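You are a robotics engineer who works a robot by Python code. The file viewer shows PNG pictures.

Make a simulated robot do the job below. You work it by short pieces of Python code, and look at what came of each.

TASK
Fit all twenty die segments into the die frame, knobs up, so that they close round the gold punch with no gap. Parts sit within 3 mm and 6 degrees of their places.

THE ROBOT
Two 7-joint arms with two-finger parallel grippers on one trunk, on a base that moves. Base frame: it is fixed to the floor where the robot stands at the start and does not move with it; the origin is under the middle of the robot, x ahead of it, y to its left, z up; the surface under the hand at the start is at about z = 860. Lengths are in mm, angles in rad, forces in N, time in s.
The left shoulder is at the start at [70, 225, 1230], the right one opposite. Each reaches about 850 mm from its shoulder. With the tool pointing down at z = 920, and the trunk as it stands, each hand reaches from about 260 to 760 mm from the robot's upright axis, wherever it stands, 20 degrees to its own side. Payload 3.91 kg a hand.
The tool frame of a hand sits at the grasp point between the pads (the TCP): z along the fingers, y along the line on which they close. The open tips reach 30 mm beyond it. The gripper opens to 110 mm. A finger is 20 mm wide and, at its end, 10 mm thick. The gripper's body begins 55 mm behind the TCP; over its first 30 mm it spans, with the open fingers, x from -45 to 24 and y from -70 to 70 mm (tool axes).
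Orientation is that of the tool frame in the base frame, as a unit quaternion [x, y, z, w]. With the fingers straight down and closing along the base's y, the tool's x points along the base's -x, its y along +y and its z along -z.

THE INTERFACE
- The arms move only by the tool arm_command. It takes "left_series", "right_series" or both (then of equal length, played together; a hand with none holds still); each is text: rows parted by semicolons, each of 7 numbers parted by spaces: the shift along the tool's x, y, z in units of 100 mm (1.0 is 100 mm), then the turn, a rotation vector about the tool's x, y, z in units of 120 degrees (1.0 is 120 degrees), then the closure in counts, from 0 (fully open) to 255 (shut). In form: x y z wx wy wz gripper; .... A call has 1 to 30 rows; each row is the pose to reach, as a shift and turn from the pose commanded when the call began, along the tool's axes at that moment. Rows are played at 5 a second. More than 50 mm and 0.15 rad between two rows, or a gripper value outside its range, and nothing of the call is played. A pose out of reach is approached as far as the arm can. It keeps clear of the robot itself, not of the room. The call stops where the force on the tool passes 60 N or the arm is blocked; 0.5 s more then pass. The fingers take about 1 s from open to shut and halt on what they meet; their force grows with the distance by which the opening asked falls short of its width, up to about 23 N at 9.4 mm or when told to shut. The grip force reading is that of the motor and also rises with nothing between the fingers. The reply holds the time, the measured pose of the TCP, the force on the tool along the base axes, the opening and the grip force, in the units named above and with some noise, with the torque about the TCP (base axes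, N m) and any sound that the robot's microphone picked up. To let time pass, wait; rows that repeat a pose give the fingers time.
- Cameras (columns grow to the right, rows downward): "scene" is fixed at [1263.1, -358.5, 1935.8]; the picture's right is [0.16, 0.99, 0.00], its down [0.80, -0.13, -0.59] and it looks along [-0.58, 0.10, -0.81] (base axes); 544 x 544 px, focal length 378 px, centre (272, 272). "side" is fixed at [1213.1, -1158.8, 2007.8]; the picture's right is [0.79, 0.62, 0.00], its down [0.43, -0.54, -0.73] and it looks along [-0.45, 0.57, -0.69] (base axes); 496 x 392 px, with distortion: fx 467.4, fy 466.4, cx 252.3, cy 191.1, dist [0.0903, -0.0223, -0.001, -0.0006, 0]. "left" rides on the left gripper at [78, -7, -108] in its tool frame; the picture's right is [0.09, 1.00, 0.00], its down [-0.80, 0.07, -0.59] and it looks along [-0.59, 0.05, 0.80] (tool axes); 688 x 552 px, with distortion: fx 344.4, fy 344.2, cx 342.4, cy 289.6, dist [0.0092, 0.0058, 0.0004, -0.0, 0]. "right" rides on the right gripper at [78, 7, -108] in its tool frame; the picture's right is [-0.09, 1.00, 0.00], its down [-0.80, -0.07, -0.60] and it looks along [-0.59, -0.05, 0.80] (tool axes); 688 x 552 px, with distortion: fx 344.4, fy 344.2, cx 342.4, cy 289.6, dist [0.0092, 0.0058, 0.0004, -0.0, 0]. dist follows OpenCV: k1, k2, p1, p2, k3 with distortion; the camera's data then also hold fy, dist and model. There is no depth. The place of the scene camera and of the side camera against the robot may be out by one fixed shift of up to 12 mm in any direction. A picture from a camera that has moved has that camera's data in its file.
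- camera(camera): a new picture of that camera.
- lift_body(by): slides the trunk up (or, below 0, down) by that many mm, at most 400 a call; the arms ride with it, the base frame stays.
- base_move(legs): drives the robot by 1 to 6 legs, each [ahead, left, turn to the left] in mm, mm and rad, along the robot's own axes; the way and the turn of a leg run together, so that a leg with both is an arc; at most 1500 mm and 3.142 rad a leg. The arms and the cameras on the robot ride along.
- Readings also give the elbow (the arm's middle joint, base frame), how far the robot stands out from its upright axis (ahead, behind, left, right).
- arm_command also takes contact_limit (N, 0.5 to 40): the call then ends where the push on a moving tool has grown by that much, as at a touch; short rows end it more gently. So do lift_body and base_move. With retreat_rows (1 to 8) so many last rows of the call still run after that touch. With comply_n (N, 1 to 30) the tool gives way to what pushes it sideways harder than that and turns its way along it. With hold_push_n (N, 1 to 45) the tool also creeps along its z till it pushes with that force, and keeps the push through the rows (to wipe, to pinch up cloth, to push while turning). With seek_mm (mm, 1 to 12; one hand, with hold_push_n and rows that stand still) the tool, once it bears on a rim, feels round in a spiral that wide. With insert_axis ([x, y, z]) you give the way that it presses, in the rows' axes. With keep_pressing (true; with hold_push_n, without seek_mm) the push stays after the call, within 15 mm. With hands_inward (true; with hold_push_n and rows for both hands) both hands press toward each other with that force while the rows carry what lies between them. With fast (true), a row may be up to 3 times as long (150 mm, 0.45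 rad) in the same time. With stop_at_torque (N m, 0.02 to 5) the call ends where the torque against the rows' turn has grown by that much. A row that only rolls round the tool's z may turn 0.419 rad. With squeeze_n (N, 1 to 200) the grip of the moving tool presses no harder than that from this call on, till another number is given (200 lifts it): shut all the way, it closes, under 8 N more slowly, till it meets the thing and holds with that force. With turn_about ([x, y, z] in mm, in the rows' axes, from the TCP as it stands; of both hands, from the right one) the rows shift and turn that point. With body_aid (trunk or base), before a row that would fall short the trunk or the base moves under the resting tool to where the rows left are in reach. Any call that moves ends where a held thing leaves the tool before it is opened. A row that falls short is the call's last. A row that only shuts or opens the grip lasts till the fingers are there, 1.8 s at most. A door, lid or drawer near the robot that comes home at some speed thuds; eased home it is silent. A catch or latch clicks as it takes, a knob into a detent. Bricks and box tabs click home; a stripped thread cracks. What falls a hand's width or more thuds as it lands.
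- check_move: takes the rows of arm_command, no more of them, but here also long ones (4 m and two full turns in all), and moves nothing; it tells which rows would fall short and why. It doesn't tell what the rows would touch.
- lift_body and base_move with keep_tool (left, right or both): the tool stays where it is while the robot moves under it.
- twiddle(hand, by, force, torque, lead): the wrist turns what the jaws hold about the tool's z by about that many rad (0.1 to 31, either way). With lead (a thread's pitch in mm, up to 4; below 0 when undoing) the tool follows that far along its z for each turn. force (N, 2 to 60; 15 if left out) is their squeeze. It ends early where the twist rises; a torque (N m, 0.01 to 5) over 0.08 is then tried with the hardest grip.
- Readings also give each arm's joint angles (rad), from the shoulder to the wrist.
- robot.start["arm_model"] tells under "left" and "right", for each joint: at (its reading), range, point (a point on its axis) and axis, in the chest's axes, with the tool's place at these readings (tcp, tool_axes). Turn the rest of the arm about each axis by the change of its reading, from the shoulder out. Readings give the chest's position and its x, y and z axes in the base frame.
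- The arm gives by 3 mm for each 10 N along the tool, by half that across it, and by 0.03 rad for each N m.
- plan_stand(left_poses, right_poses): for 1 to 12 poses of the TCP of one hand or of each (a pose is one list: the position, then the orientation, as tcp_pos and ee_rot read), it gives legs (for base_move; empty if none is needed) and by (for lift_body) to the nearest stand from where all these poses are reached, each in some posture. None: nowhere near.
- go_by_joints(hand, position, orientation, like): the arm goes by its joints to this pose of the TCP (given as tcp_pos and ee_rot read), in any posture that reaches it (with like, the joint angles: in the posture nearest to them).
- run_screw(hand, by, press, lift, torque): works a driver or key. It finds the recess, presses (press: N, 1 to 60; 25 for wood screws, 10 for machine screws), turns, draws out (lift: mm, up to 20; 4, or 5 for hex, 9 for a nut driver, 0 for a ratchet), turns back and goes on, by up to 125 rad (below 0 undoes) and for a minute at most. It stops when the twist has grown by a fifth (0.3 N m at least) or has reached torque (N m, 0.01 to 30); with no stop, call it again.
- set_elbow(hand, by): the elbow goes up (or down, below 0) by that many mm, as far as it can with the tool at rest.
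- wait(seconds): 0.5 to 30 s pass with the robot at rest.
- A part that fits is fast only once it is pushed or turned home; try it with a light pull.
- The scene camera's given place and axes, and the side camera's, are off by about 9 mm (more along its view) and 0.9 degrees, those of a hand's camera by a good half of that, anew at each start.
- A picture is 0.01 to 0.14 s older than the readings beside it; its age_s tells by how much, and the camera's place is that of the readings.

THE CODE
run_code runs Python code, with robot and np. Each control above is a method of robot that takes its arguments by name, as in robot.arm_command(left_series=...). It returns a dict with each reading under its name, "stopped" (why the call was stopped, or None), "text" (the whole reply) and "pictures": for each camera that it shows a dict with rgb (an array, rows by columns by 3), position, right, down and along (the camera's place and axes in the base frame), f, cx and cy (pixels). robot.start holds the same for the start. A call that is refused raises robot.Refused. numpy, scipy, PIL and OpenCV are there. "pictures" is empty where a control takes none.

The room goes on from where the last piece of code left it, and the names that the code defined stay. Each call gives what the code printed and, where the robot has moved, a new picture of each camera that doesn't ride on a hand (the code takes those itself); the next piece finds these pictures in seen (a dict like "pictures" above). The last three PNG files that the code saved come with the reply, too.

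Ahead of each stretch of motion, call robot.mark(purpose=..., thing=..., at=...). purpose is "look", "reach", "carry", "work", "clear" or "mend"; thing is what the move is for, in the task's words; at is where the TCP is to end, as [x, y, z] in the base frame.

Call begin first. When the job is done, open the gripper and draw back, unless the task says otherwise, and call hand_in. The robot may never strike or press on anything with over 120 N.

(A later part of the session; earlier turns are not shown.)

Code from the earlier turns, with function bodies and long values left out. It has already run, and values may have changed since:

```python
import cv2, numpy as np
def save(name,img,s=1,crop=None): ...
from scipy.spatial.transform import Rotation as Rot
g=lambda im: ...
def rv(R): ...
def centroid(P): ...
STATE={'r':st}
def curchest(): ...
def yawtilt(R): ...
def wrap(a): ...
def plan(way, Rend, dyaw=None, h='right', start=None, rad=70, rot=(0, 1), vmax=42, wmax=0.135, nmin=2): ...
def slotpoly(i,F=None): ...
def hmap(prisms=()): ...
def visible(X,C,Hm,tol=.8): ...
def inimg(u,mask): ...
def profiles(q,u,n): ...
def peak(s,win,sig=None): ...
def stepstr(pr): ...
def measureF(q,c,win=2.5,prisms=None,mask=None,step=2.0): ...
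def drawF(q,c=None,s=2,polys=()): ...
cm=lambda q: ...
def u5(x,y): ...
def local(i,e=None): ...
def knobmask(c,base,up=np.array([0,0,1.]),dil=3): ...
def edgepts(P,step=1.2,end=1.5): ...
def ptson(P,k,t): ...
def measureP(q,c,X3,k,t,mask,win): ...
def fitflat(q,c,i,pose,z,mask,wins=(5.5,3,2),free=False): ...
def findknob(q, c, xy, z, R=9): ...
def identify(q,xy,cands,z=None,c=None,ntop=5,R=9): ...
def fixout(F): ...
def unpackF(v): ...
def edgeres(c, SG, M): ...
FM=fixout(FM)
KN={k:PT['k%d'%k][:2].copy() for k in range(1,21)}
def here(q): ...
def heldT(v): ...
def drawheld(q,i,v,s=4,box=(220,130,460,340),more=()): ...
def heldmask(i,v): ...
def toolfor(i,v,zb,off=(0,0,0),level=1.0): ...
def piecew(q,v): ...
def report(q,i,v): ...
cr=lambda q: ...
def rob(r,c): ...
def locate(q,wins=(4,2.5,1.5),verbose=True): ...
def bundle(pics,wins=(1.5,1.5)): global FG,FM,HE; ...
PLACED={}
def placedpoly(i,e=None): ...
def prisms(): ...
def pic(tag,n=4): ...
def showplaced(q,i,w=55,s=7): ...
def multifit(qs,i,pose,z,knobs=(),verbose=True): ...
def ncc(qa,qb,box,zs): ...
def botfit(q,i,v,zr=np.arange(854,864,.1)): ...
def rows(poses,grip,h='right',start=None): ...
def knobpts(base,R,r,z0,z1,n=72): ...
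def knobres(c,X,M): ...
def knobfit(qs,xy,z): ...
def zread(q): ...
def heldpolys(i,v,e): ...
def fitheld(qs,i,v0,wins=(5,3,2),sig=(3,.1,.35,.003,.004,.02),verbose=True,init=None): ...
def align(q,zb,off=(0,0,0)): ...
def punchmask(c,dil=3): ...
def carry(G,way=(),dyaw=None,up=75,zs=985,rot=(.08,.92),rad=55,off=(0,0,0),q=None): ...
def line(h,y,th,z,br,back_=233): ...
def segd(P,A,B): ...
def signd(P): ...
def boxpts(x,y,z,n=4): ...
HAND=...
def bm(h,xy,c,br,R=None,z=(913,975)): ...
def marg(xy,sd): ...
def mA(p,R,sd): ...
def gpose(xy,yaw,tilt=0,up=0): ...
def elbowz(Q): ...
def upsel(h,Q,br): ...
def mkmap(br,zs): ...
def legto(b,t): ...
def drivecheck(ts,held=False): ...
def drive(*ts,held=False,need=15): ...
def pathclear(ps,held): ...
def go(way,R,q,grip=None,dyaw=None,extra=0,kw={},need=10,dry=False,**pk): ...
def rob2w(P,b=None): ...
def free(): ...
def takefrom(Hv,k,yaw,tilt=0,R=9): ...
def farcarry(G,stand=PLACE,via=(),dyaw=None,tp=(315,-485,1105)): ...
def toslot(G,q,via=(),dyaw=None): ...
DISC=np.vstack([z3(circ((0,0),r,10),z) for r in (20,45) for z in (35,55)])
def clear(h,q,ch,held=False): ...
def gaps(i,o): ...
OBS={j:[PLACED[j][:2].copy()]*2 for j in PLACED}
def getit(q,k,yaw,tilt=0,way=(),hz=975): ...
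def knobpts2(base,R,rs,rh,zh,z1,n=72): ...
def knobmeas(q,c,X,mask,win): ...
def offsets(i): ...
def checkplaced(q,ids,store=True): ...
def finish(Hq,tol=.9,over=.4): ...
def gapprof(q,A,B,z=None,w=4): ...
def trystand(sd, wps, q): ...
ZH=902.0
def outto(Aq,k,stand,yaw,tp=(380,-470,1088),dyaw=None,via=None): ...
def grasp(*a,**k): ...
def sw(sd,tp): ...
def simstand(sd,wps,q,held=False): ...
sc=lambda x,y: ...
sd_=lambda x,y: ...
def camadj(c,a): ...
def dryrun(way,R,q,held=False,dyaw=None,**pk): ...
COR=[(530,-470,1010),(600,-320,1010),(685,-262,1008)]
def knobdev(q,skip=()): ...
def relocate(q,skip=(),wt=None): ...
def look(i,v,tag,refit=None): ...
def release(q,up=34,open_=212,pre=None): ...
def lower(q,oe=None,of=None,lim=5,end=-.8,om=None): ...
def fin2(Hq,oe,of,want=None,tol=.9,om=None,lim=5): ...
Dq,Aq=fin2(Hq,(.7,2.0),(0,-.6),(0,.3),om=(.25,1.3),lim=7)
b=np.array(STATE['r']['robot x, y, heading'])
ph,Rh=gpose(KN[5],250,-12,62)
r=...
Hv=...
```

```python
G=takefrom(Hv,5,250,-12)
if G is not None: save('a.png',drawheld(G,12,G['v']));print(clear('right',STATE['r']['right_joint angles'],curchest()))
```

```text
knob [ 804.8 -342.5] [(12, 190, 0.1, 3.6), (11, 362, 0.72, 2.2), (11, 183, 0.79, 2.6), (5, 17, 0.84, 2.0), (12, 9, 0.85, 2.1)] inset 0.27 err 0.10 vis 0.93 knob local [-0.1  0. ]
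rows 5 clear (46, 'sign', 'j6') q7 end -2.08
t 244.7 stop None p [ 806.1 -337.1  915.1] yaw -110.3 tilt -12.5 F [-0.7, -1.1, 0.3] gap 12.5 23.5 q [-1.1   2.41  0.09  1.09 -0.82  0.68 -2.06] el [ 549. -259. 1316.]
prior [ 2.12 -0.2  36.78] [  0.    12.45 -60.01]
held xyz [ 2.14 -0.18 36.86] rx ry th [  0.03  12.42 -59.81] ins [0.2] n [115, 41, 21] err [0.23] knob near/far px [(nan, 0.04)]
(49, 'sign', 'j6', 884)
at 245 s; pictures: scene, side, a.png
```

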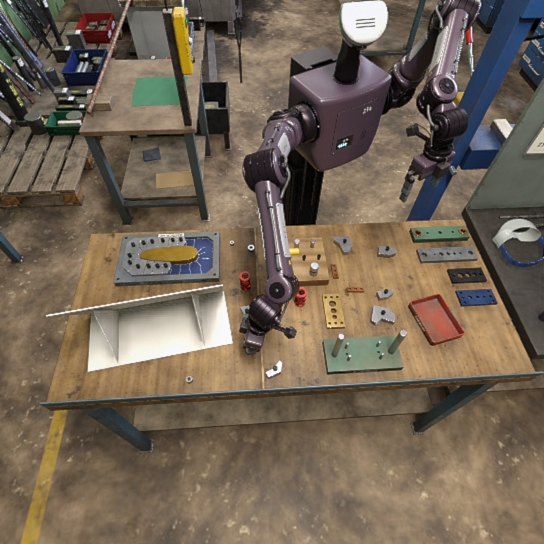

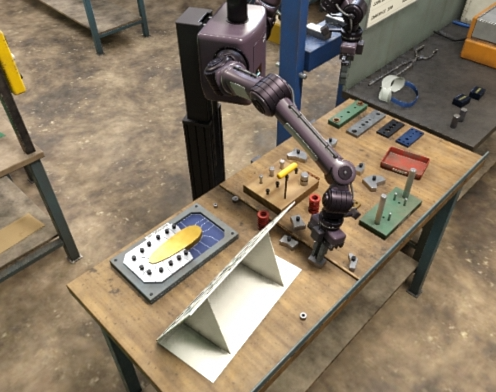

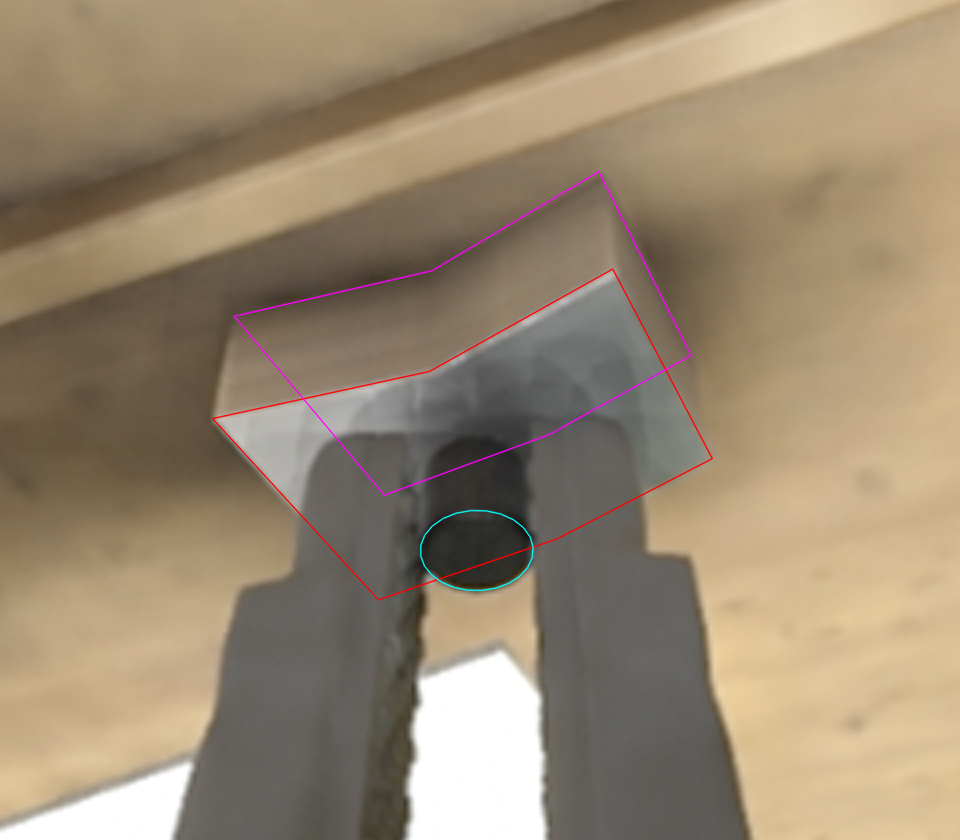

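```python
p,R=here(G);pt,Rt=toolfor(12,G['v'],ZH);print(pt,np.degrees(yawtilt(Rt)))
d0=wrap(yawtilt(Rt)[0]-yawtilt(R)[0]);d0-=2*np.pi*(d0>0)
for way in ([(790,-270,1010),(690,-255,1015),(600,-315,1015),(530,-450,1010)],[(785,-262,1010),(690,-250,1020),(590,-315,1015),(520,-440,1010)],[(785,-270,1010),(690,-258,1020),(585,-325,1015),(510,-440,1010)]):
    for rot in ((.03,.97),(.06,.95),(.1,.97)):
        print(rot,dryrun([p+[0,0,55]]+way+[(*pt[:2],992),pt],Rt,G,held=True,dyaw=d0,rad=60,rot=rot,wmax=.143))
```

```text
[ 490.81270429 -558.78428241  958.05426159] [ 59.81001181 -12.41956815]
(0.03, 0.97) (26, (12, 'sign', 'hand'), np.float64(0.28))
(0.06, 0.95) (27, (15, 'sign', 'hand'), np.float64(0.28))
(0.1, 0.97) (27, (16, 'sign', 'hand'), np.float64(0.27))
(0.03, 0.97) (26, (18, 'sign', 'hand'), np.float64(0.28))
(0.06, 0.95) (27, (21, 'sign', 'hand'), np.float64(0.28))
(0.1, 0.97) (27, (22, 'sign', 'hand'), np.float64(0.27))
(0.03, 0.97) (26, (17, 'sign', 'hand'), np.float64(0.28))
(0.06, 0.95) (27, (14, 'sign', 'hand'), np.float64(0.28))
(0.1, 0.97) (27, (16, 'sign', 'hand'), np.float64(0.27))
at 245 s; pictures: none, as the robot has not moved
```

```python
import time
def optpath(pre,mid,post,R,q,held,dyaw,rot,T=2.6,seed=0,goal=36,**pk):
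    rng=np.random.default_rng(seed);s=here(q);mid=np.array(mid,float);rot=np.array(rot,float);q0=np.array(STATE['r']['right_joint angles']);ch=curchest()
    def ev(m,r):
        ps=plan(list(pre)+list(m)+list(post),R,dyaw,start=s,rot=tuple(r),**pk)
        if len(ps)>30: return -99,None
        cl,_=pathclear(ps,held);L=np.linalg.norm(np.diff([a[0] for a in ps],axis=0),axis=1).sum();return min(cl[0],goal)-.03*L-.3*len(ps),(len(ps),cl,round(L))
    best,info=ev(mid,rot);t0=time.time();n=0
    while time.time()-t0<T:
        m=mid+rng.normal(0,11,mid.shape)*(rng.random((len(mid),1))<.6);r=np.clip(rot+rng.normal(0,.03,2),0,1);e,inf=ev(m,r);n+=1
        if e>best: best,info,mid,rot=e,inf,m,r
    print(n,info,mid.round().tolist(),rot.round(2));return list(mid),tuple(rot)
mid,rot=optpath([p+[0,0,55]],[(785,-262,1010),(690,-245,1025),(590,-315,1015),(520,-440,1010)],[(*pt[:2],992),pt],Rt,G,True,d0,(.1,.97),T=25,rad=60,wmax=.143)
```

```text
314 (26, (27, 'T', 'hand'), 584) [[793.0, -277.0, 957.0], [704.0, -288.0, 1015.0], [585.0, -297.0, 1007.0], [552.0, -426.0, 1029.0]] [0.05 1.  ]
at 245 s; pictures: none, as the robot has not moved
```

```python
mid,rot=optpath([p+[0,0,60]],[(780,-280,1050),(690,-245,1110),(580,-290,1120),(515,-440,1060)],[(*pt[:2],995),pt],Rt,G,True,d0,(.06,.97),T=25,rad=70,wmax=.143,goal=42)
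```

```text
349 (25, (42, 'T', 'held'), 624) [[767.0, -279.0, 1018.0], [710.0, -259.0, 1063.0], [627.0, -341.0, 1114.0], [519.0, -452.0, 1033.0]] [0.01 1.  ]
at 245 s; pictures: none, as the robot has not moved
```

```python
def carry2(G,way,dyaw,rot,**pk):
    i,v=G['slot'],G['v'];pt,Rt=toolfor(i,v,ZH);robot.mark(purpose='carry',thing='die segment',at=toolfor(i,v,FM['Z'][0])[0].round(1).tolist())
    r=go(list(way)+[(*pt[:2],995),pt],Rt,G,dyaw=dyaw,rot=rot,**pk)
    if r is None:return
    Hq=look(i,v,'slot%d'%i,refit=G);save('a.png',drawheld(Hq,i,Hq['v']));checkplaced(Hq,[j for j in((i-1)%20,(i+1)%20) if j in PLACED],store=False);offsets(i);return Hq
Hq=carry2(G,[p+[0,0,60],(770,-275,1020),(710,-257,1065),(622,-335,1116),(519,-452,1035)],d0,(.04,.99),rad=70,wmax=.143,need=28)
```

```text
rows 26 clear (39, 'T', 'held') q7 end 0.25
t 250.3 stop None p [ 491.1 -561.   958.1] yaw 59.8 tilt -12.6 F [-0.4, 0.8, -3.0] gap 12.5 22.8 q [ 0.93  2.24 -1.58  1.5  -0.99  0.62  0.31] el [ 245. -430. 1333.]
frame d [-0.43  0.71  0.31] [-0.8 -1.4  0.9] sd [0.06 0.13 0.09] n [78, 93, 127, 71, 127] err 0.23
knobs {14: [0.05, 0.44], 15: [0.06, 0.32]} shift [-0.03 -0.22]
held xyz [ 2.06 -0.11 36.8 ] rx ry th [  0.04  12.47 -59.89] ins [0.15 0.38] n [115, 44, 21] err [0.35, 0.32] knob near/far px [(nan, 0.29), (nan, -0.23)]
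held xyz [ 2.   -0.09 36.73] rx ry th [  0.02  12.53 -60.01] ins [0.34] n [115, 52, 21] err [0.27] knob near/far px [(nan, -0.04)]
off top [ 0.36 -0.99] bottom [ 0.37 -0.98] zb 902.10 rot [ 0.04 -0.04 -0.08]
entry [0.49 0.76] -0.17 {'rim': 0.6, 13: 1.12, 'punch': 1.18}
final [0.18 0.29] -0.1 {'rim': 0.87, 13: 0.61, 'punch': 0.97}
at 250 s; pictures: scene, side, a.png
```

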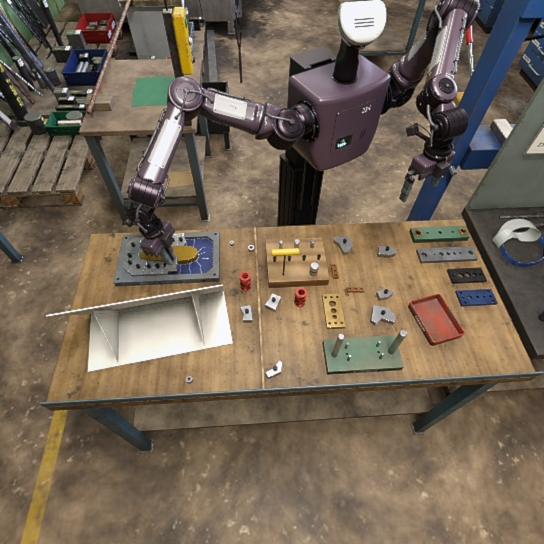

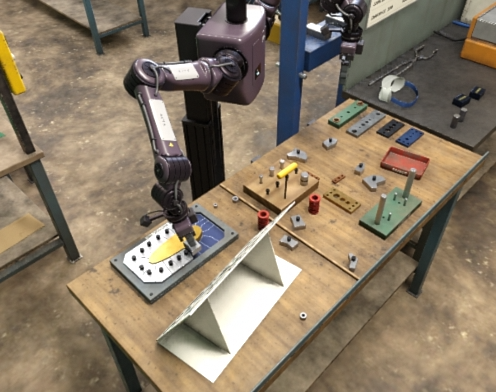

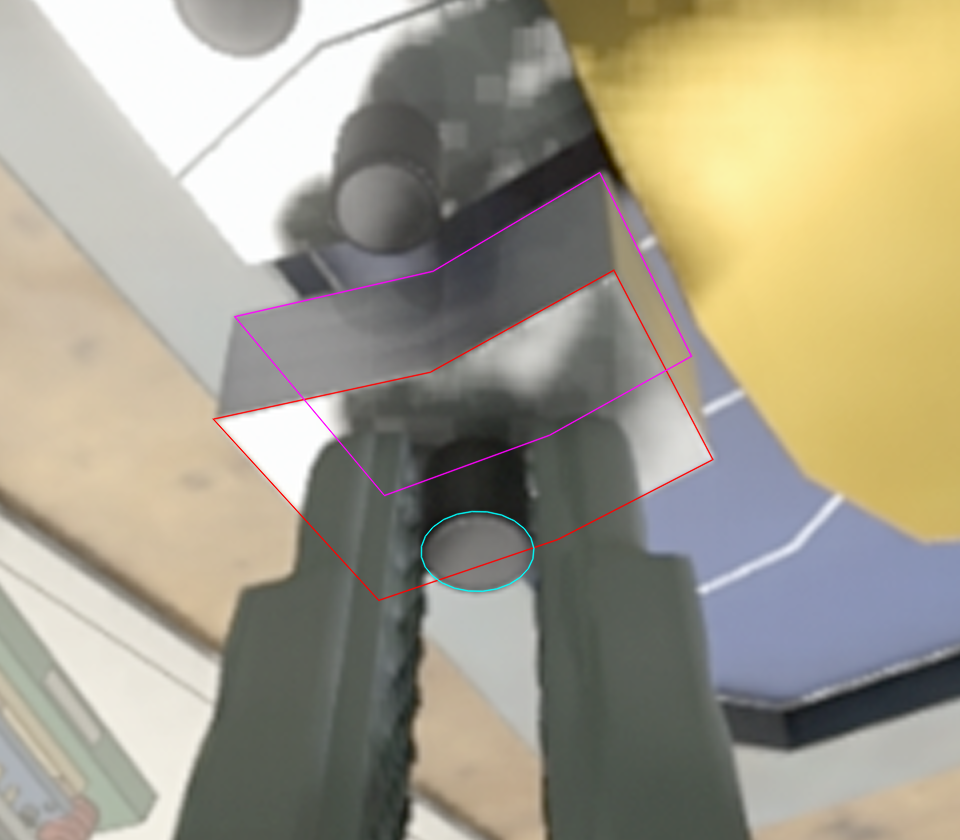

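```python
Dq,Aq=fin2(Hq,(.55,.9),(-.1,-.6),(.1,.1),om=(.1,.3),lim=6)
```

```text
t 252.8 stop None p [ 490.3 -560.5  927.4] yaw 59.9 tilt -12.7 F [1.9, 1.7, -0.9] gap 12.5 23.5 q [ 0.98  2.2  -1.67  1.48 -0.92  0.6   0.32] el [ 252. -438. 1322.]
frame d [-0.21 -0.37 -0.37] [-1.1 -1.8  0.9] sd [0.04 0.13 0.06] n [58, 94, 113, 72, 85] err 0.19
knobs {14: [-0.36, -0.55], 15: [-0.18, -0.41]} shift [0.15 0.27]
off top [-0.02 -0.3 ] bottom [ 0.03 -0.26] zb 871.00 rot [ 0.14 -0.15  0.05]
if on the floor: off [ 0.   -0.27] dz 0.04 True
t 254.6 stop None p [ 490.5 -561.   960.4] yaw 59.9 tilt -12.7 F [-0.4, 0.5, 0.3] gap 18.7 0.1 q [ 0.92  2.25 -1.58  1.51 -0.98  0.63  0.31] el [ 247. -429. 1338.]
frame d [0.62 0.4  0.2 ] [-1.1 -1.9  1. ] sd [0.06 0.11 0.08] n [83, 109, 127, 84, 146] err 0.19
knobs {14: [-0.21, -0.56], 15: [-0.1, -0.49]} shift [0.09 0.3 ]
placed 12 knob [ 0.01 -0.16] n 48 e 0.18 | outline [ 0.32 -0.15] turn -0.08 err 0.06 vis 0.59 -> [ 0.06 -0.23]
placed 13 knob [-0.16 -0.02] n 47 e 0.11 | outline [-0.01 -0.36] turn -0.12 err 0.09 vis 0.73 -> [0.35 0.58]
seam 13 (0.52, 0.01, 0.48, 10, [-0.36, -0.93]) (0.66, 0.06, 0.66, 23, [-0.03, -1.0])
at 255 s; pictures: scene, side, a.png
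```

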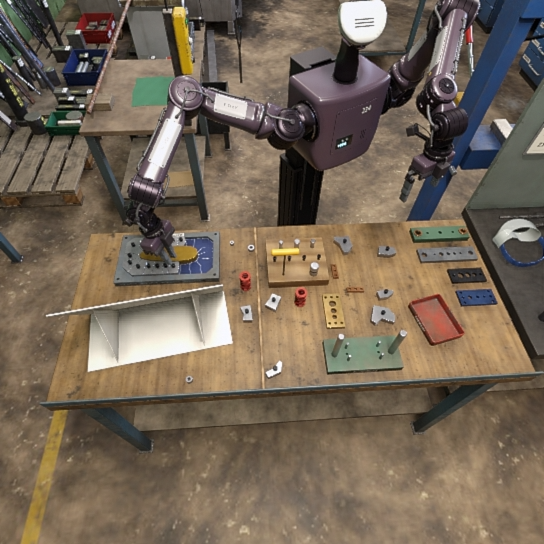

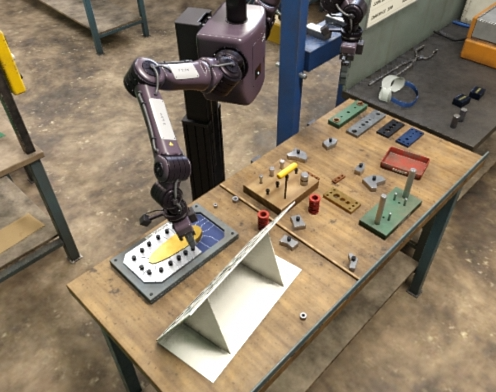

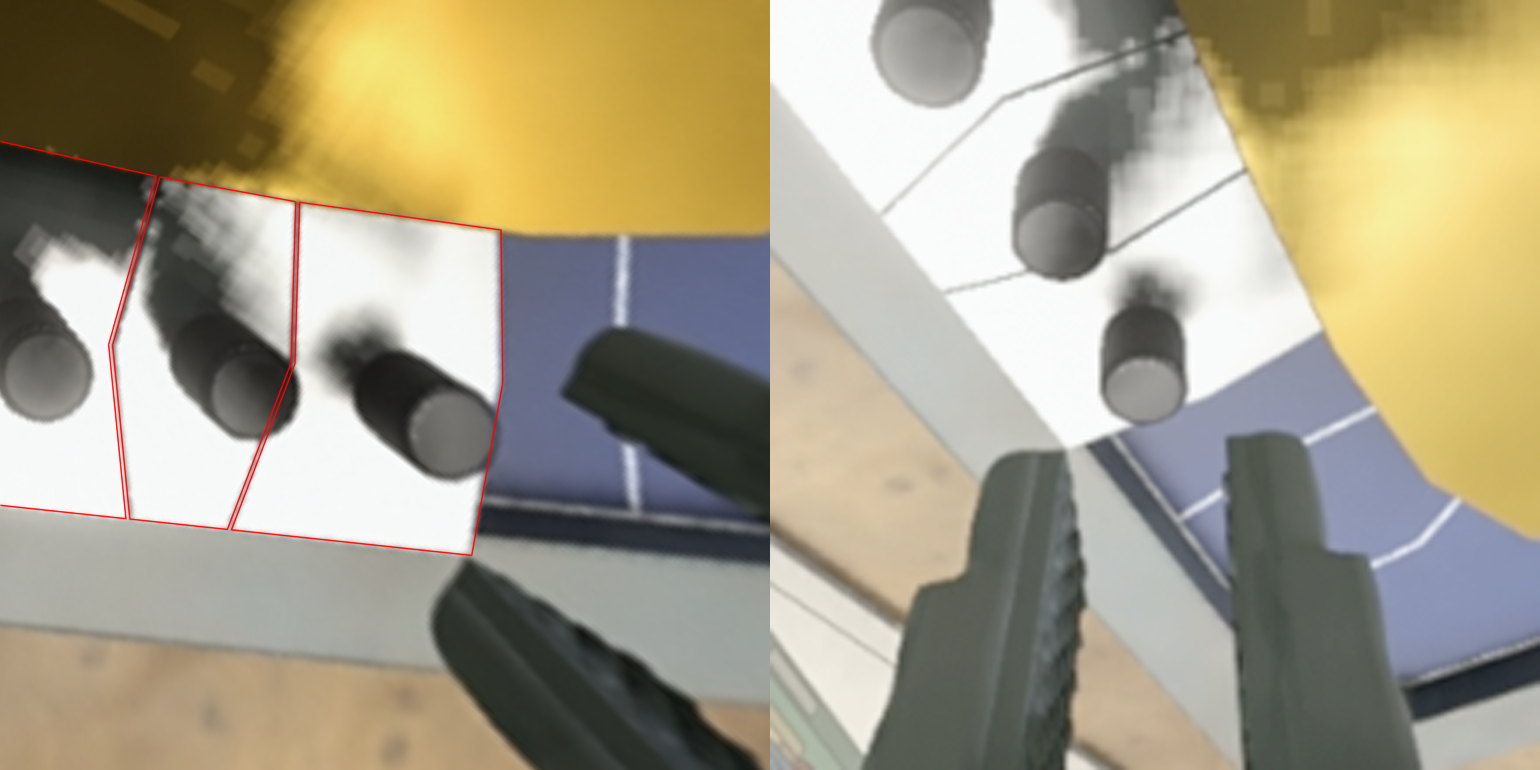

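```python
for j,o in ((12,(0,-.4)),(13,(-.1,-.2)),(14,(.05,.35)),(15,(.15,.9)),(16,(.4,.8))): PLACED[j][:2]=o;OBS[j]=[np.array(o,float)]
b=np.array(STATE['r']['robot x, y, heading'])
for yaw in (170,180,190,200,215):
    for tl in (0,-6,-12):
        W=[(530,-470,1010,130),(600,-320,1010,160),(*gpose(KN[7],yaw,tl,80)[0],yaw,tl),(*gpose(KN[7],yaw,tl,40)[0],yaw,tl),(*gpose(KN[7],yaw,tl)[0],yaw,tl)]
        o,qq=simstand(b,W,Aq);print(yaw,tl,[a[0] for a in o[2:]],qq[6])
```

```text
170 0 [(31, 'T', 'hand'), (31, 'T', 'hand')] -0.59
170 -6 [(39, 'spr2', 'hand'), (37, 'spr2', 'hand')] -0.6
170 -12 [(40, 'spr2', 'hand'), (37, 'spr2', 'hand')] -0.64
180 0 [(24, 'T', 'hand'), (24, 'T', 'hand')] -0.76
180 -6 [(33, 'T', 'hand'), (34, 'T', 'hand')] -0.76
180 -12 [(39, 'spr2', 'hand'), (37, 'spr2', 'hand')] -0.78
190 0 [(14, 'T', 'hand'), (14, 'T', 'hand')] -0.92
190 -6 [(22, 'T', 'hand'), (23, 'T', 'hand')] -0.91
190 -12 [(31, 'T', 'hand'), (32, 'T', 'hand')] -0.92
200 0 [(5, 'T', 'hand'), (5, 'T', 'hand')] -1.09
200 -6 [(13, 'T', 'hand'), (14, 'T', 'hand')] -1.06
200 -12 [(21, 'T', 'hand'), (22, 'T', 'hand')] -1.07
215 0 [(-4, 'T', 'hand'), (-4, 'T', 'hand')] -1.33
215 -6 [(3, 'T', 'hand'), (4, 'T', 'hand')] -1.29
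215 -12 [(10, 'T', 'hand'), (11, 'T', 'hand')] -1.28
at 255 s; pictures: none, as the robot has not moved
```

```python
ph,Rh=gpose(KN[7],182,-6,66)
mid,rot=optpath([here(Aq)[0]+[3,8,35]],[(535,-450,1010),(600,-320,1008),(668,-275,1000)],[ph],Rh,Aq,False,None,(.02,.92),T=12,rad=70,goal=34)
if min(m[2] for m in mid)>975:
    robot.mark(purpose='reach',thing='die segment',at=gpose(KN[7],182,-6)[0].round(1).tolist())
    r=go([here(Aq)[0]+[3,8,35]]+mid+[ph],Rh,Aq,grip=186,rad=70,rot=rot,need=22)
    if r is not None:
        Hv=pic('hover7');G=takefrom(Hv,7,182,-6)
        if G is not None: save('a.png',drawheld(G,11,G['v']))
```

```text
242 (19, (31, 'sign', 'hand'), 382) [[550.0, -444.0, 987.0], [574.0, -324.0, 1013.0], [656.0, -265.0, 1006.0]] [0.16 1.  ]
rows 19 clear (31, 'sign', 'hand') q7 end -0.86
t 259.2 stop None p [ 673. -249.  979.] yaw -177.9 tilt -6.2 F [-0.2, 1.0, -0.1] gap 29.3 0.2 q [-0.4   2.17 -0.02  1.8  -1.05  0.5  -0.78] el [ 454. -348. 1378.]
knob [ 669.6 -246.8] [(11, 327, 0.14, 4.4), (11, 153, 0.84, 2.4), (5, 162, 0.95, 2.6), (8, 257, 1.0, 2.4), (8, 216, 1.03, 2.3)] inset 0.34 err 0.14 vis 1.00 knob local [ 0.2 -0. ]
rows 6 clear (31, 'T', 'hand') q7 end -0.74
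t 261.2 stop None p [ 671.7 -247.3  914.6] yaw -178.5 tilt -6.1 F [0.6, 0.0, 0.9] gap 12.5 22.6 q [-0.62  2.13  0.04  1.77 -0.92  0.4  -0.73] el [ 478. -348. 1347.]
prior [ 1.07 -0.2  36.02] [  0.     6.09 145.12]
held xyz [ 0.71 -0.17 35.94] rx ry th [  0.03   6.1  145.14] ins [0.28] n [110, 49, 20] err [0.12] knob near/far px [(nan, -0.02)]
at 261 s; pictures: scene, side, a.png
```

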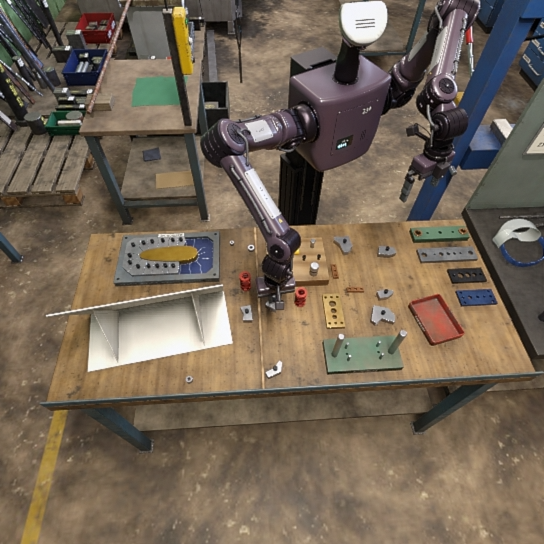

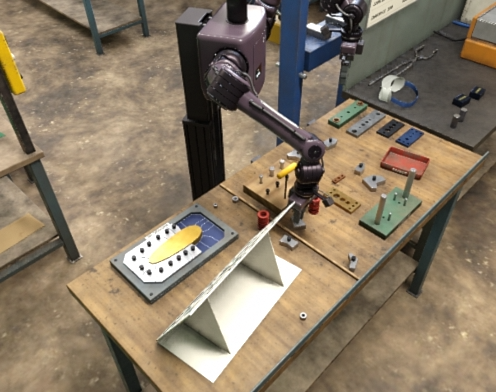

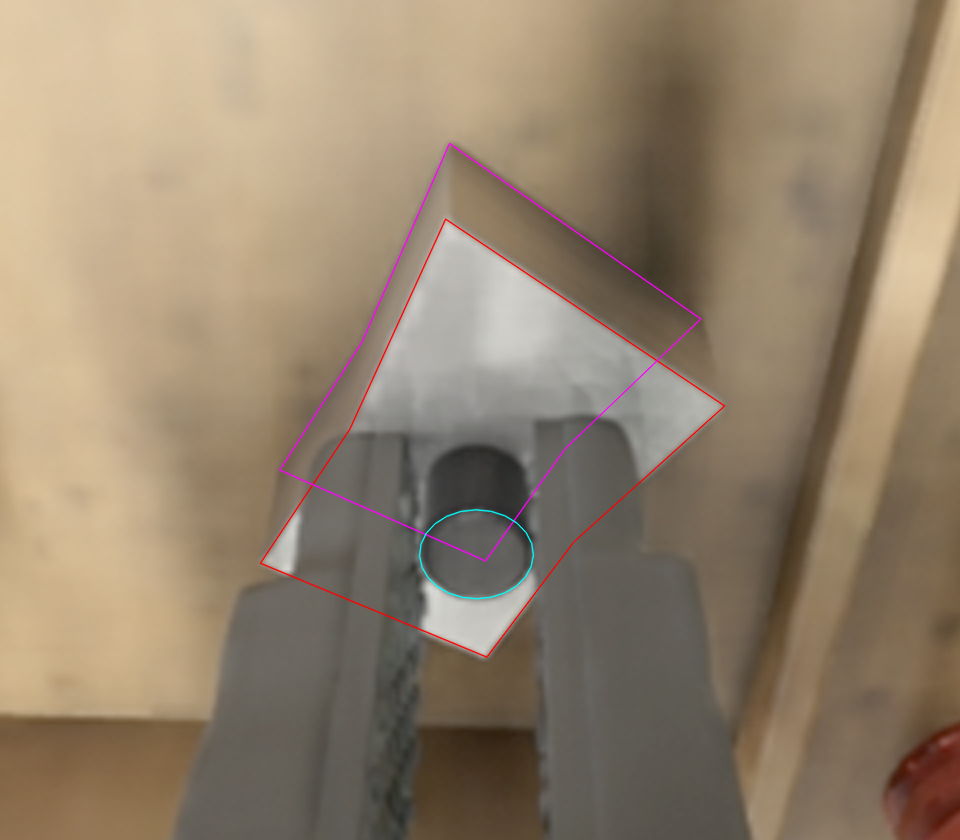

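```python
p,R=here(G);pt,Rt=toolfor(11,G['v'],ZH);d0=wrap(yawtilt(Rt)[0]-yawtilt(R)[0]);print(pt,np.degrees(d0))
mid,rot=optpath([p+[0,0,60]],[(655,-285,1020),(575,-330,1022),(510,-420,1015)],[(*pt[:2],995),pt],Rt,G,True,d0,(.3,.95),T=15,rad=60,goal=34)
if min(m[2] for m in mid)>985: Hq=carry2(G,[p+[0,0,60]]+mid,d0,rot,rad=60,need=22)
```

```text
[ 499.39960938 -519.45462527  957.41053527] 33.18646640793931
457 (12, (22, 'sign', 'held'), 389) [[639.0, -305.0, 998.0], [592.0, -349.0, 1016.0], [544.0, -444.0, 978.0]] [0.29 0.83]
at 261 s; pictures: none, as the robot has not moved
```

```python
def optpath(pre,mid,post,R,q,held,dyaw,rot,T=2.6,seed=0,goal=36,zmin=1000,**pk):
    rng=np.random.default_rng(seed);s=here(q);mid=np.array(mid,float);rot=np.array(rot,float)
    def ev(m,r):
        ps=plan(list(pre)+list(m)+list(post),R,dyaw,start=s,rot=tuple(r),**pk)
        if len(ps)>30: return -99,None
        P=[s]+ps;fine=[x for a,b in zip(P[:-1],P[1:]) for x in (((a[0]+b[0])/2,a[1]@Rot.from_rotvec(rv(a[1].T@b[1])/2).as_matrix()),b)]
        cl,_=pathclear(fine,held);L=np.linalg.norm(np.diff([a[0] for a in ps],axis=0),axis=1).sum();return min(cl[0],goal)-.03*L-.3*len(ps),(len(ps),cl,round(L))
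    best,info=ev(mid,rot);t0=time.time();n=0
    while time.time()-t0<T:
        m=mid+rng.normal(0,11,mid.shape)*(rng.random((len(mid),1))<.6);m[:,2]=np.maximum(m[:,2],zmin);r=np.clip(rot+rng.normal(0,.03,2),.03,.98);e,inf=ev(m,r);n+=1
        if e>best: best,info,mid,rot=e,inf,m,r
    print(n,info,mid.round().tolist(),rot.round(2));return list(mid),tuple(rot)
print(np.linalg.norm(DISC[:,:2],axis=1).max(),np.linalg.norm(local(11),axis=1).max())
mid,rot=optpath([p+[0,0,60]],[(650,-290,1020),(585,-330,1025),(515,-400,1020)],[(*pt[:2],995),pt],Rt,G,True,d0,(.5,.97),T=20,rad=60,goal=34)
mid2,rot2=optpath([p+[0,0,60]],[(668,-265,1060),(590,-320,1070),(510,-420,1040)],[(*pt[:2],995),pt],Rt,G,True,d0,(.5,.97),T=20,rad=60,goal=34)
```

```text
45.00000000000001 31.163419601891977
315 (12, (22, 'spr1', 'held'), 393) [[640.0, -312.0, 1003.0], [581.0, -367.0, 1022.0], [555.0, -415.0, 1000.0]] [0.14 0.98]
226 (12, (22, 'spr1', 'held'), 391) [[628.0, -306.0, 1009.0], [545.0, -415.0, 1000.0], [549.0, -428.0, 1000.0]] [0.2  0.93]
at 261 s; pictures: none, as the robot has not moved
```

```python
DISC0=DISC.copy()
def setdisc(i):
    global DISC
    DISC=DISC0.copy();DISC[:,:2]*=(np.linalg.norm(local(i),axis=1).max()+3)/45
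setdisc(11)
mid,rot=optpath([p+[0,0,60]],[(650,-290,1020),(585,-330,1025),(515,-400,1020)],[(*pt[:2],995),pt],Rt,G,True,d0,(.4,.95),T=25,rad=60,goal=34)
Hq=carry2(G,[p+[0,0,60]]+mid,d0,rot,rad=60,need=26)
```

```text
210 (13, (33, 'T', 'hand'), 425) [[696.0, -250.0, 1000.0], [592.0, -343.0, 1021.0], [555.0, -416.0, 1006.0]] [0.2  0.85]
rows 13 clear (33, 'T', 'hand') q7 end -1.98
t 264.3 stop None p [ 500.2 -521.5  957.4] yaw -145.2 tilt -6.1 F [0.7, 0.0, -2.6] gap 12.5 23.3 q [ 0.3   2.31 -1.29  1.8  -0.69  0.47 -1.95] el [ 320. -388. 1411.]
frame d [ 0.84 -0.31  0.65] [1.  0.4 0.1] sd [0.06 0.06 0.1 ] n [136, 116, 56, 135, 190] err 0.23
knobs {13: [-0.54, -0.09]}
held xyz [ 0.9  -0.17 35.69] rx ry th [  0.07   6.16 145.11] ins [0.33 0.06] n [110, 47, 20] err [0.13, 0.27] knob near/far px [(nan, -0.03), (nan, -0.13)]
held xyz [ 0.95 -0.18 35.72] rx ry th [  0.05   6.16 145.06] ins [0.09] n [110, 68, 20] err [0.25] knob near/far px [(nan, -0.25)]
off top [ 1.3 -1.4] bottom [ 1.32 -1.35] zb 901.68 rot [ 0.15 -0.04 -0.13]
entry [0.78 0.43] -0.06 {'rim': 0.3, 12: 1.82, 'punch': 1.61}
final [ 0.09 -0.17] 0.01 {'rim': 0.94, 12: 1.22, 'punch': 0.94}
at 264 s; pictures: scene, side, a.png
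```

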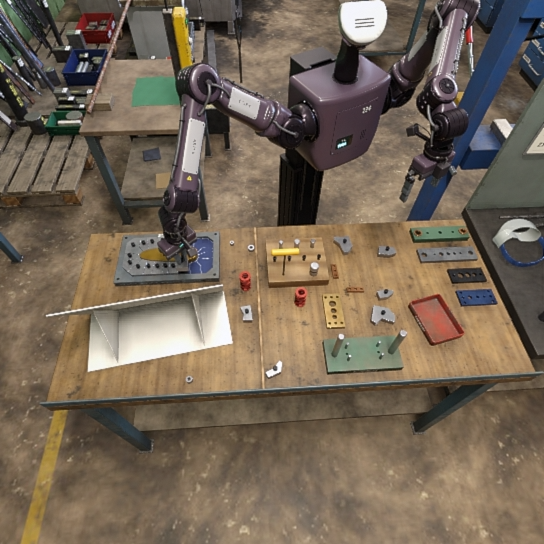

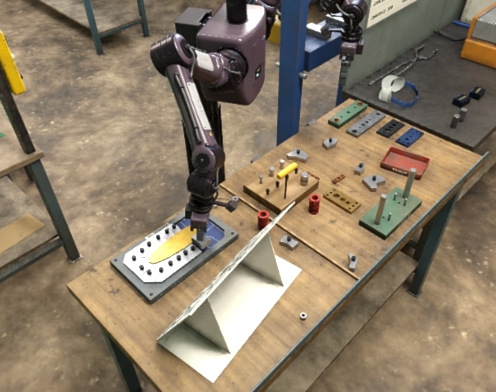

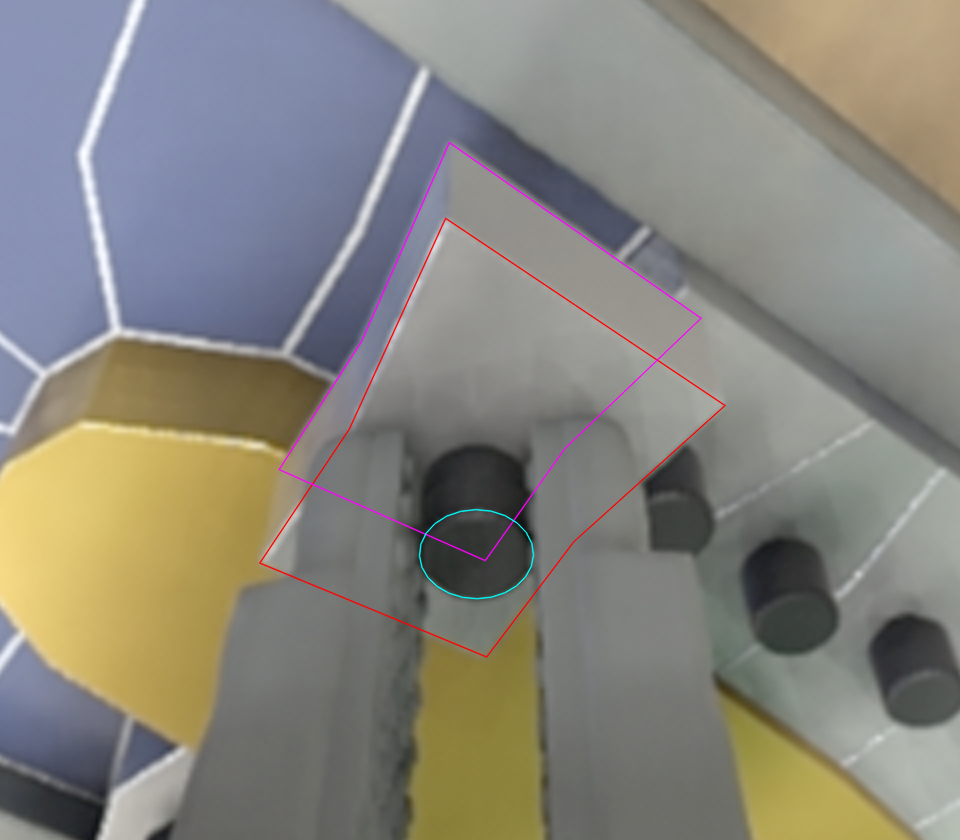

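```python
Dq,Aq=fin2(Hq,(.7,.45),(-.1,-.8),(0,-.35),om=(0,-.2),lim=6)
```

```text
t 267.0 stop None p [ 498.5 -521.3  925. ] yaw -144.9 tilt -6.2 F [-0.2, -0.4, -2.2] gap 12.5 22.6 q [ 0.3   2.24 -1.33  1.78 -0.65  0.41 -1.93] el [ 332. -399. 1397.]
frame d [ 0.75 -0.13 -0.76] [ 0.2 -0.7 -0. ] sd [0.05 0.05 0.11] n [115, 106, 40, 114, 154] err 0.24
knobs {13: [-0.5, 0.05]}
off top [-0.32 -0.96] bottom [-0.28 -0.99] zb 870.70 rot [-0.09 -0.13  0.21]
if on the floor: off [-0.16 -0.87] dz -0.26 True
t 268.8 stop None p [ 498.6 -521.2  960.8] yaw -144.9 tilt -6.2 F [-0.1, 0.7, 0.5] gap 18.3 0.1 q [ 0.29  2.32 -1.29  1.81 -0.68  0.47 -1.94] el [ 324. -385. 1413.]
frame d [ 0.53 -0.23  0.31] [-0.5  0.1 -1.5] sd [0.06 0.07 0.11] n [116, 112, 72, 129, 192] err 0.24
knobs {}
placed 11 knob [-0.11 -0.76] n 46 e 0.12 | outline [-0.45 -0.93] turn 0.12 err 0.14 vis 0.77 -> [-0.2  -0.86]
seam 12 (0.3, -0.37, 0.49, 25, [-0.18, -0.98]) (-0.22, 3.1, 0.3, 13, [0.01, -1.0])
at 269 s; pictures: scene, side, a.png
```

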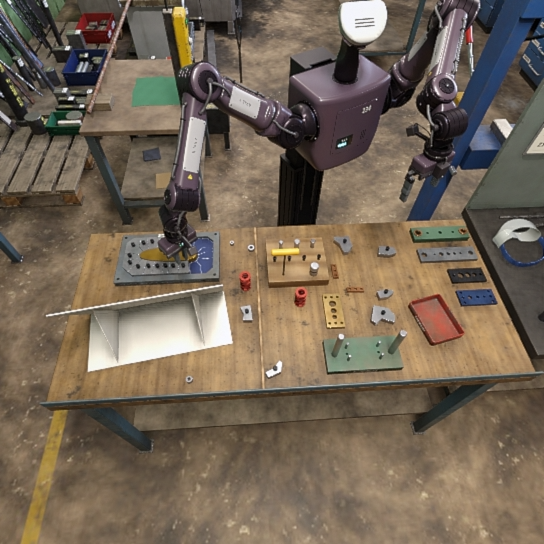

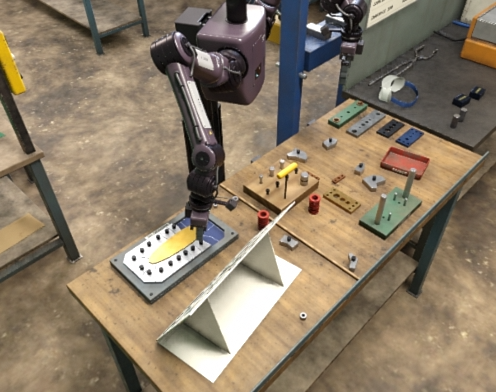

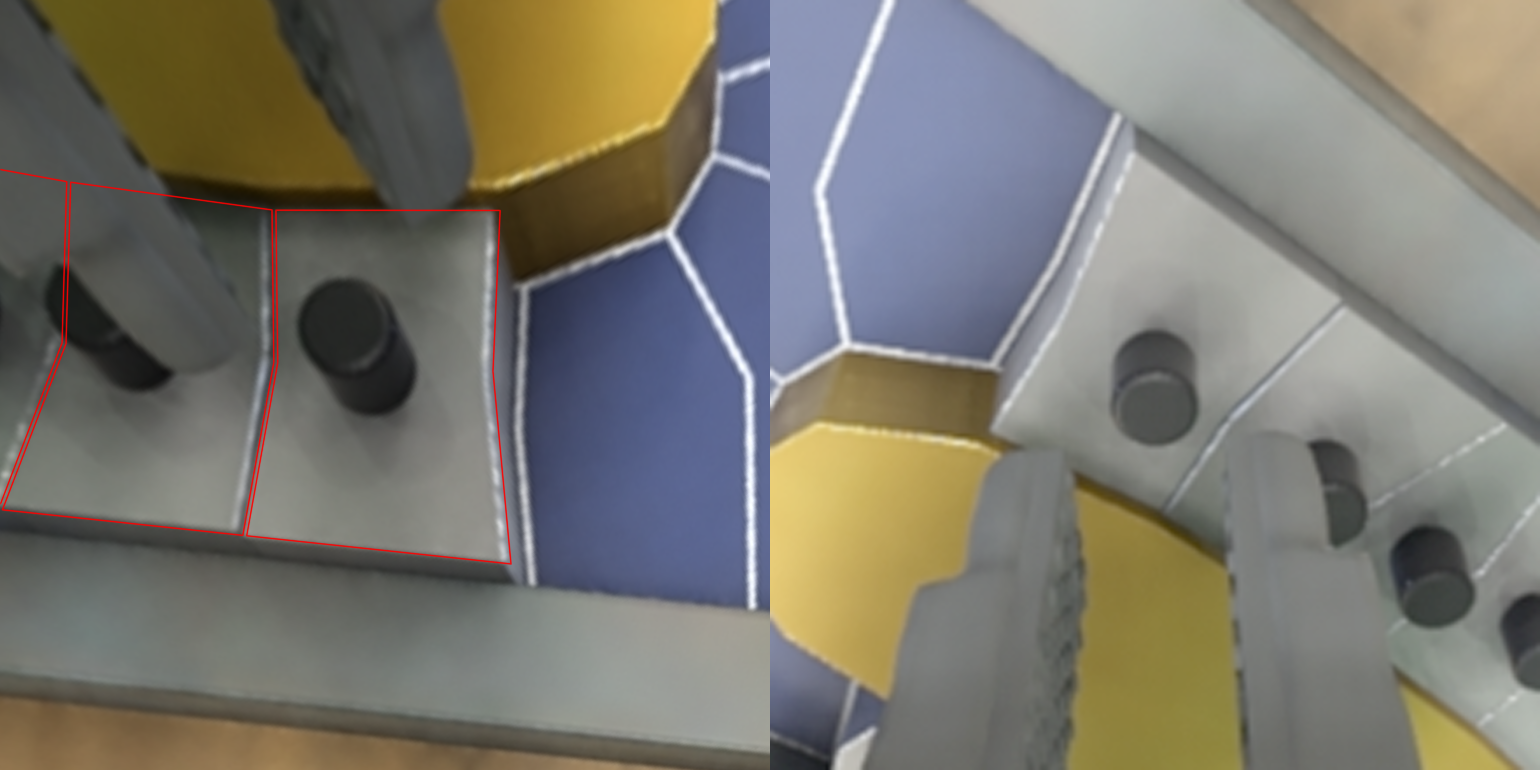

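```python
b=np.array(STATE['r']['robot x, y, heading']);c5=centroid(slotpoly(5))
for yaw in (240,250,260,270):
    for tl in (-12,-16):
        W=[(535,-440,1010,215,-8),(600,-320,1010,220,-10),(*gpose(KN[4],yaw,tl,80)[0],yaw,tl),(*gpose(KN[4],yaw,tl,40)[0],yaw,tl),(*gpose(KN[4],yaw,tl)[0],yaw,tl)]
        o,qq=simstand(b,W,Aq);W2=W+[(*gpose(KN[4],yaw,tl,80)[0],yaw,tl),(590,-325,1015,yaw,tl),(480,-430,1010,yaw,tl),(*c5,990,yaw-8,tl),(*c5,925,yaw-8,tl)];o2,q2=simstand(b,W2,Aq)
        print(yaw,tl,[a[0] for a in o[2:]],qq[6],q2,trystand(b,W2,Aq)[:80])
```

```text
240 -12 [(246, 'T', 'elbow'), (245, 'T', 'elbow')] -3.0 [-1.15  2.57  2.57  2.51  1.47  1.56 -2.96] ort: row 1, 2, 3 (row 1: joint 2, 7 at its end (1 is at the shoulder); short by 
240 -16 [(244, 'T', 'elbow'), (243, 'T', 'elbow')] -3.0 [-1.15  2.57  2.57  2.51  1.47  1.53 -2.95] ort: row 1, 2, 3 (row 1: joint 2, 7 at its end (1 is at the shoulder); short by 
250 -12 [(248, 'T', 'upper'), (247, 'T', 'elbow')] -3.0 [-1.15  2.57  2.57  2.51  1.47  1.55 -3.  ] ort: row 1, 2, 3 (row 1: joint 2, 7 at its end (1 is at the shoulder); short by 
250 -16 [(246, 'T', 'elbow'), (245, 'T', 'elbow')] -3.0 [-1.15  2.57  2.57  2.51  1.47  1.52 -3.  ] ort: row 1, 2, 3 (row 1: joint 2, 7 at its end (1 is at the shoulder); short by 
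260 -12 [(248, 'T', 'upper'), (248, 'T', 'upper')] -3.0 [-1.15  2.57  2.57  2.51  1.47  1.54 -3.  ] ort: row 1, 2, 3, 11 (row 1: joint 2, 7 at its end (1 is at the shoulder); short
260 -16 [(248, 'T', 'upper'), (247, 'T', 'elbow')] -3.0 [-1.15  2.57  2.57  2.51  1.47  1.51 -3.  ] ort: row 1, 2, 3, 11 (row 1: joint 2, 7 at its end (1 is at the shoulder); short
270 -12 [(249, 'T', 'upper'), (249, 'T', 'upper')] -3.0 [-1.15  2.57  2.57  2.51  1.47  1.53 -3.  ] ort: row 1, 2, 3, 11, 12 (row 1: joint 2, 7 at its end (1 is at the shoulder); s
270 -16 [(248, 'T', 'upper'), (248, 'T', 'upper')] -3.0 [-1.15  2.57  2.57  2.51  1.47  1.5  -3.  ] ort: row 1, 2, 3, 11, 12 (row 1: joint 2, 7 at its end (1 is at the shoulder); s
at 269 s; pictures: scene, side
```

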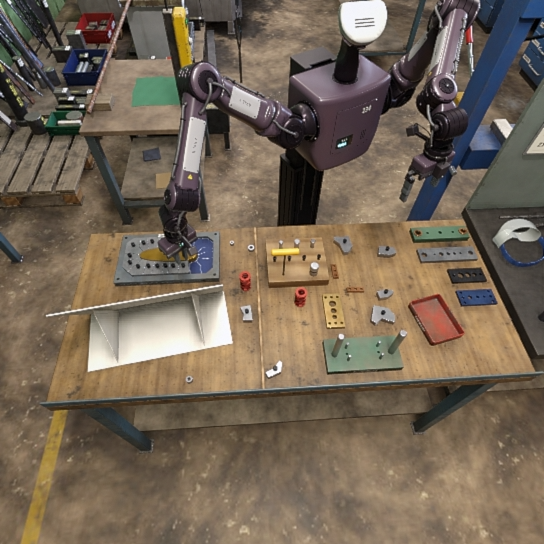

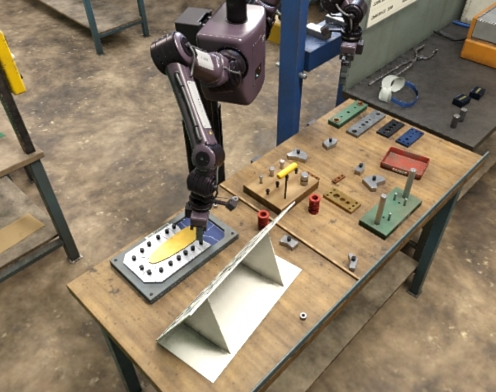

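```python
m360=lambda W:[(*w[:3],w[3]-360,*w[4:]) for w in W]
for yaw in (240,250,260,270):
    for tl in (-12,-16):
        W=[(535,-440,1010,215,-8),(600,-320,1010,220,-10),(*gpose(KN[4],yaw,tl,80)[0],yaw,tl),(*gpose(KN[4],yaw,tl,40)[0],yaw,tl),(*gpose(KN[4],yaw,tl)[0],yaw,tl)]
        o,qq=simstand(b,m360(W),Aq);W2=W+[(*gpose(KN[4],yaw,tl,80)[0],yaw,tl),(590,-325,1015,yaw,tl),(480,-430,1010,yaw,tl),(*c5,990,yaw-8,tl),(*c5,925,yaw-8,tl)];o2,q2=simstand(b,m360(W2),Aq)
        print(yaw,tl,[a[0] for a in o[2:]],qq[6],q2,trystand(b,m360(W2),Aq)[:80],[a[0] for a in o2[4:7]])
```

```text
240 -12 [(11, 'sign', 'hand'), (22, 'sign', 'hand')] -1.82 [ 1.21  2.48 -1.72  2.02 -1.24 -0.08 -2.55] ok [(10, 'sign', 'hand'), (0, 'sign', 'hand'), (53, 'T', 'hand')]
240 -16 [(20, 'sign', 'hand'), (32, 'sign', 'hand')] -1.79 [ 0.79  2.41 -1.64  2.08 -0.95  0.01 -2.38] ok [(19, 'sign', 'hand'), (6, 'sign', 'hand'), (45, 'T', 'hand')]
250 -12 [(21, 'sign', 'hand'), (30, 'sign', 'hand')] -1.96 [ 1.01  2.49 -1.71  2.07 -1.03 -0.02 -2.67] ok [(20, 'sign', 'hand'), (8, 'sign', 'hand'), (53, 'T', 'hand')]
250 -16 [(28, 'sign', 'hand'), (36, 'sign', 'hand')] -1.93 [ 1.29  2.5  -1.73  2.07 -1.3  -0.21 -2.69] ok [(28, 'sign', 'hand'), (13, 'sign', 'hand'), (45, 'T', 'hand')]
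260 -12 [(26, 'sign', 'hand'), (30, 'sign', 'hand')] -2.11 [-1.15  2.5  -1.43  2.1   0.87 -0.   -2.05] ort: row 9, 10 (row 9: joint 2, 5 at its end (1 is at the shoulder); short by 17 [(25, 'sign', 'hand'), (19, 'sign', 'hand'), (53, 'T', 'hand')]
260 -16 [(32, 'sign', 'hand'), (36, 'sign', 'hand')] -2.07 [ 0.64  2.46 -1.67  2.15 -0.72 -0.03 -2.69] ort: row 9 (row 9: joint 2, 5 at its end (1 is at the shoulder); short by 11.0 m [(31, 'sign', 'hand'), (25, 'sign', 'hand'), (45, 'T', 'hand')]
270 -12 [(28, 'sign', 'hand'), (29, 'sign', 'hand')] -2.26 [ 0.9   2.53 -1.74  2.12 -0.85 -0.02 -3.  ] ort: row 9, 10 (row 9: joint 2, 7 at its end (1 is at the shoulder); short by 35 [(28, 'sign', 'hand'), (29, 'sign', 'hand'), (53, 'T', 'hand')]
270 -16 [(35, 'sign', 'hand'), (36, 'sign', 'hand')] -2.21 [ 1.01  2.54 -1.74  2.15 -0.95 -0.15 -3.  ] ort: row 9, 10 (row 9: joint 2, 5, 7 at its end (1 is at the shoulder); short by [(35, 'sign', 'hand'), (35, 'sign', 'hand'), (44, 'T', 'hand')]
at 269 s; pictures: scene, side
```

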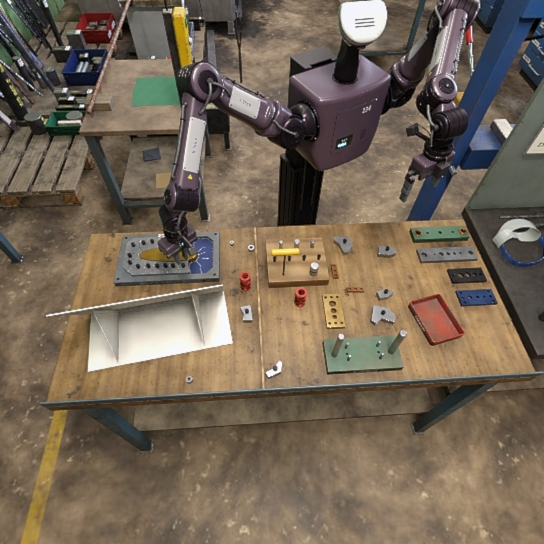

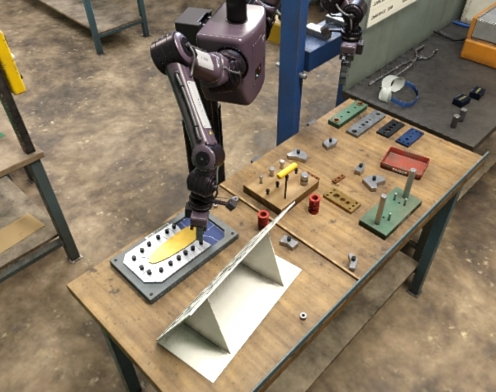

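```python
for sd in [(70,45,.35),(50,45,.2),(50,45,.3),(75,55,.2)]:
    sd=np.array(sd,float);W=[sw(sd,(230,-540,1020))+[245,-14],(*c5,990,247,-14),(*c5,925,247,-14)]
    print(sd,np.round(W[0]),trystand(sd,m360(W),Aq)[:80],simstand(sd,m360(W),Aq))
ph,Rh=gpose(KN[4],255,-14,55);p,R=here(Aq)
mid,rot=optpath([p+[3,8,35]],[(530,-420,1010),(590,-320,1008),(680,-295,1000)],[ph+[0,8,12],ph],Rh,Aq,False,None,(.1,.9),T=25,rad=60,goal=34,zmin=990)
```

```text
[70.   45.    0.35] [ 471. -383. 1020.  245.  -14.] ok ([((86, 'T', 'hand'), 0), ((149, 'spr1', 'hand'), 0)], array([ 0.22,  2.32, -1.34,  2.01, -0.59,  0.17, -2.41]))
[50.  45.   0.2] [ 383. -439. 1020.  245.  -14.] ok ([((162, 'T', 'hand'), 0), ((149, 'spr1', 'hand'), 0)], array([-0.04,  2.25, -0.9 ,  1.95, -0.7 ,  0.19, -2.33]))
[50.  45.   0.3] [ 429. -403. 1020.  245.  -14.] ok ([((116, 'T', 'hand'), 0), ((149, 'spr1', 'hand'), 0)], array([ 0.11,  2.28, -1.15,  1.96, -0.64,  0.19, -2.36]))
[75.  55.   0.2] [ 408. -429. 1020.  245.  -14.] ok ([((142, 'T', 'hand'), 0), ((149, 'spr1', 'hand'), 0)], array([ 0.03,  2.27, -1.02,  1.98, -0.66,  0.17, -2.37]))
505 (11, (31, 'sign', 'hand'), 343) [[567.0, -408.0, 995.0], [623.0, -319.0, 1023.0], [679.0, -304.0, 1009.0]] [0.11 0.72]
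at 269 s; pictures: scene, side
```

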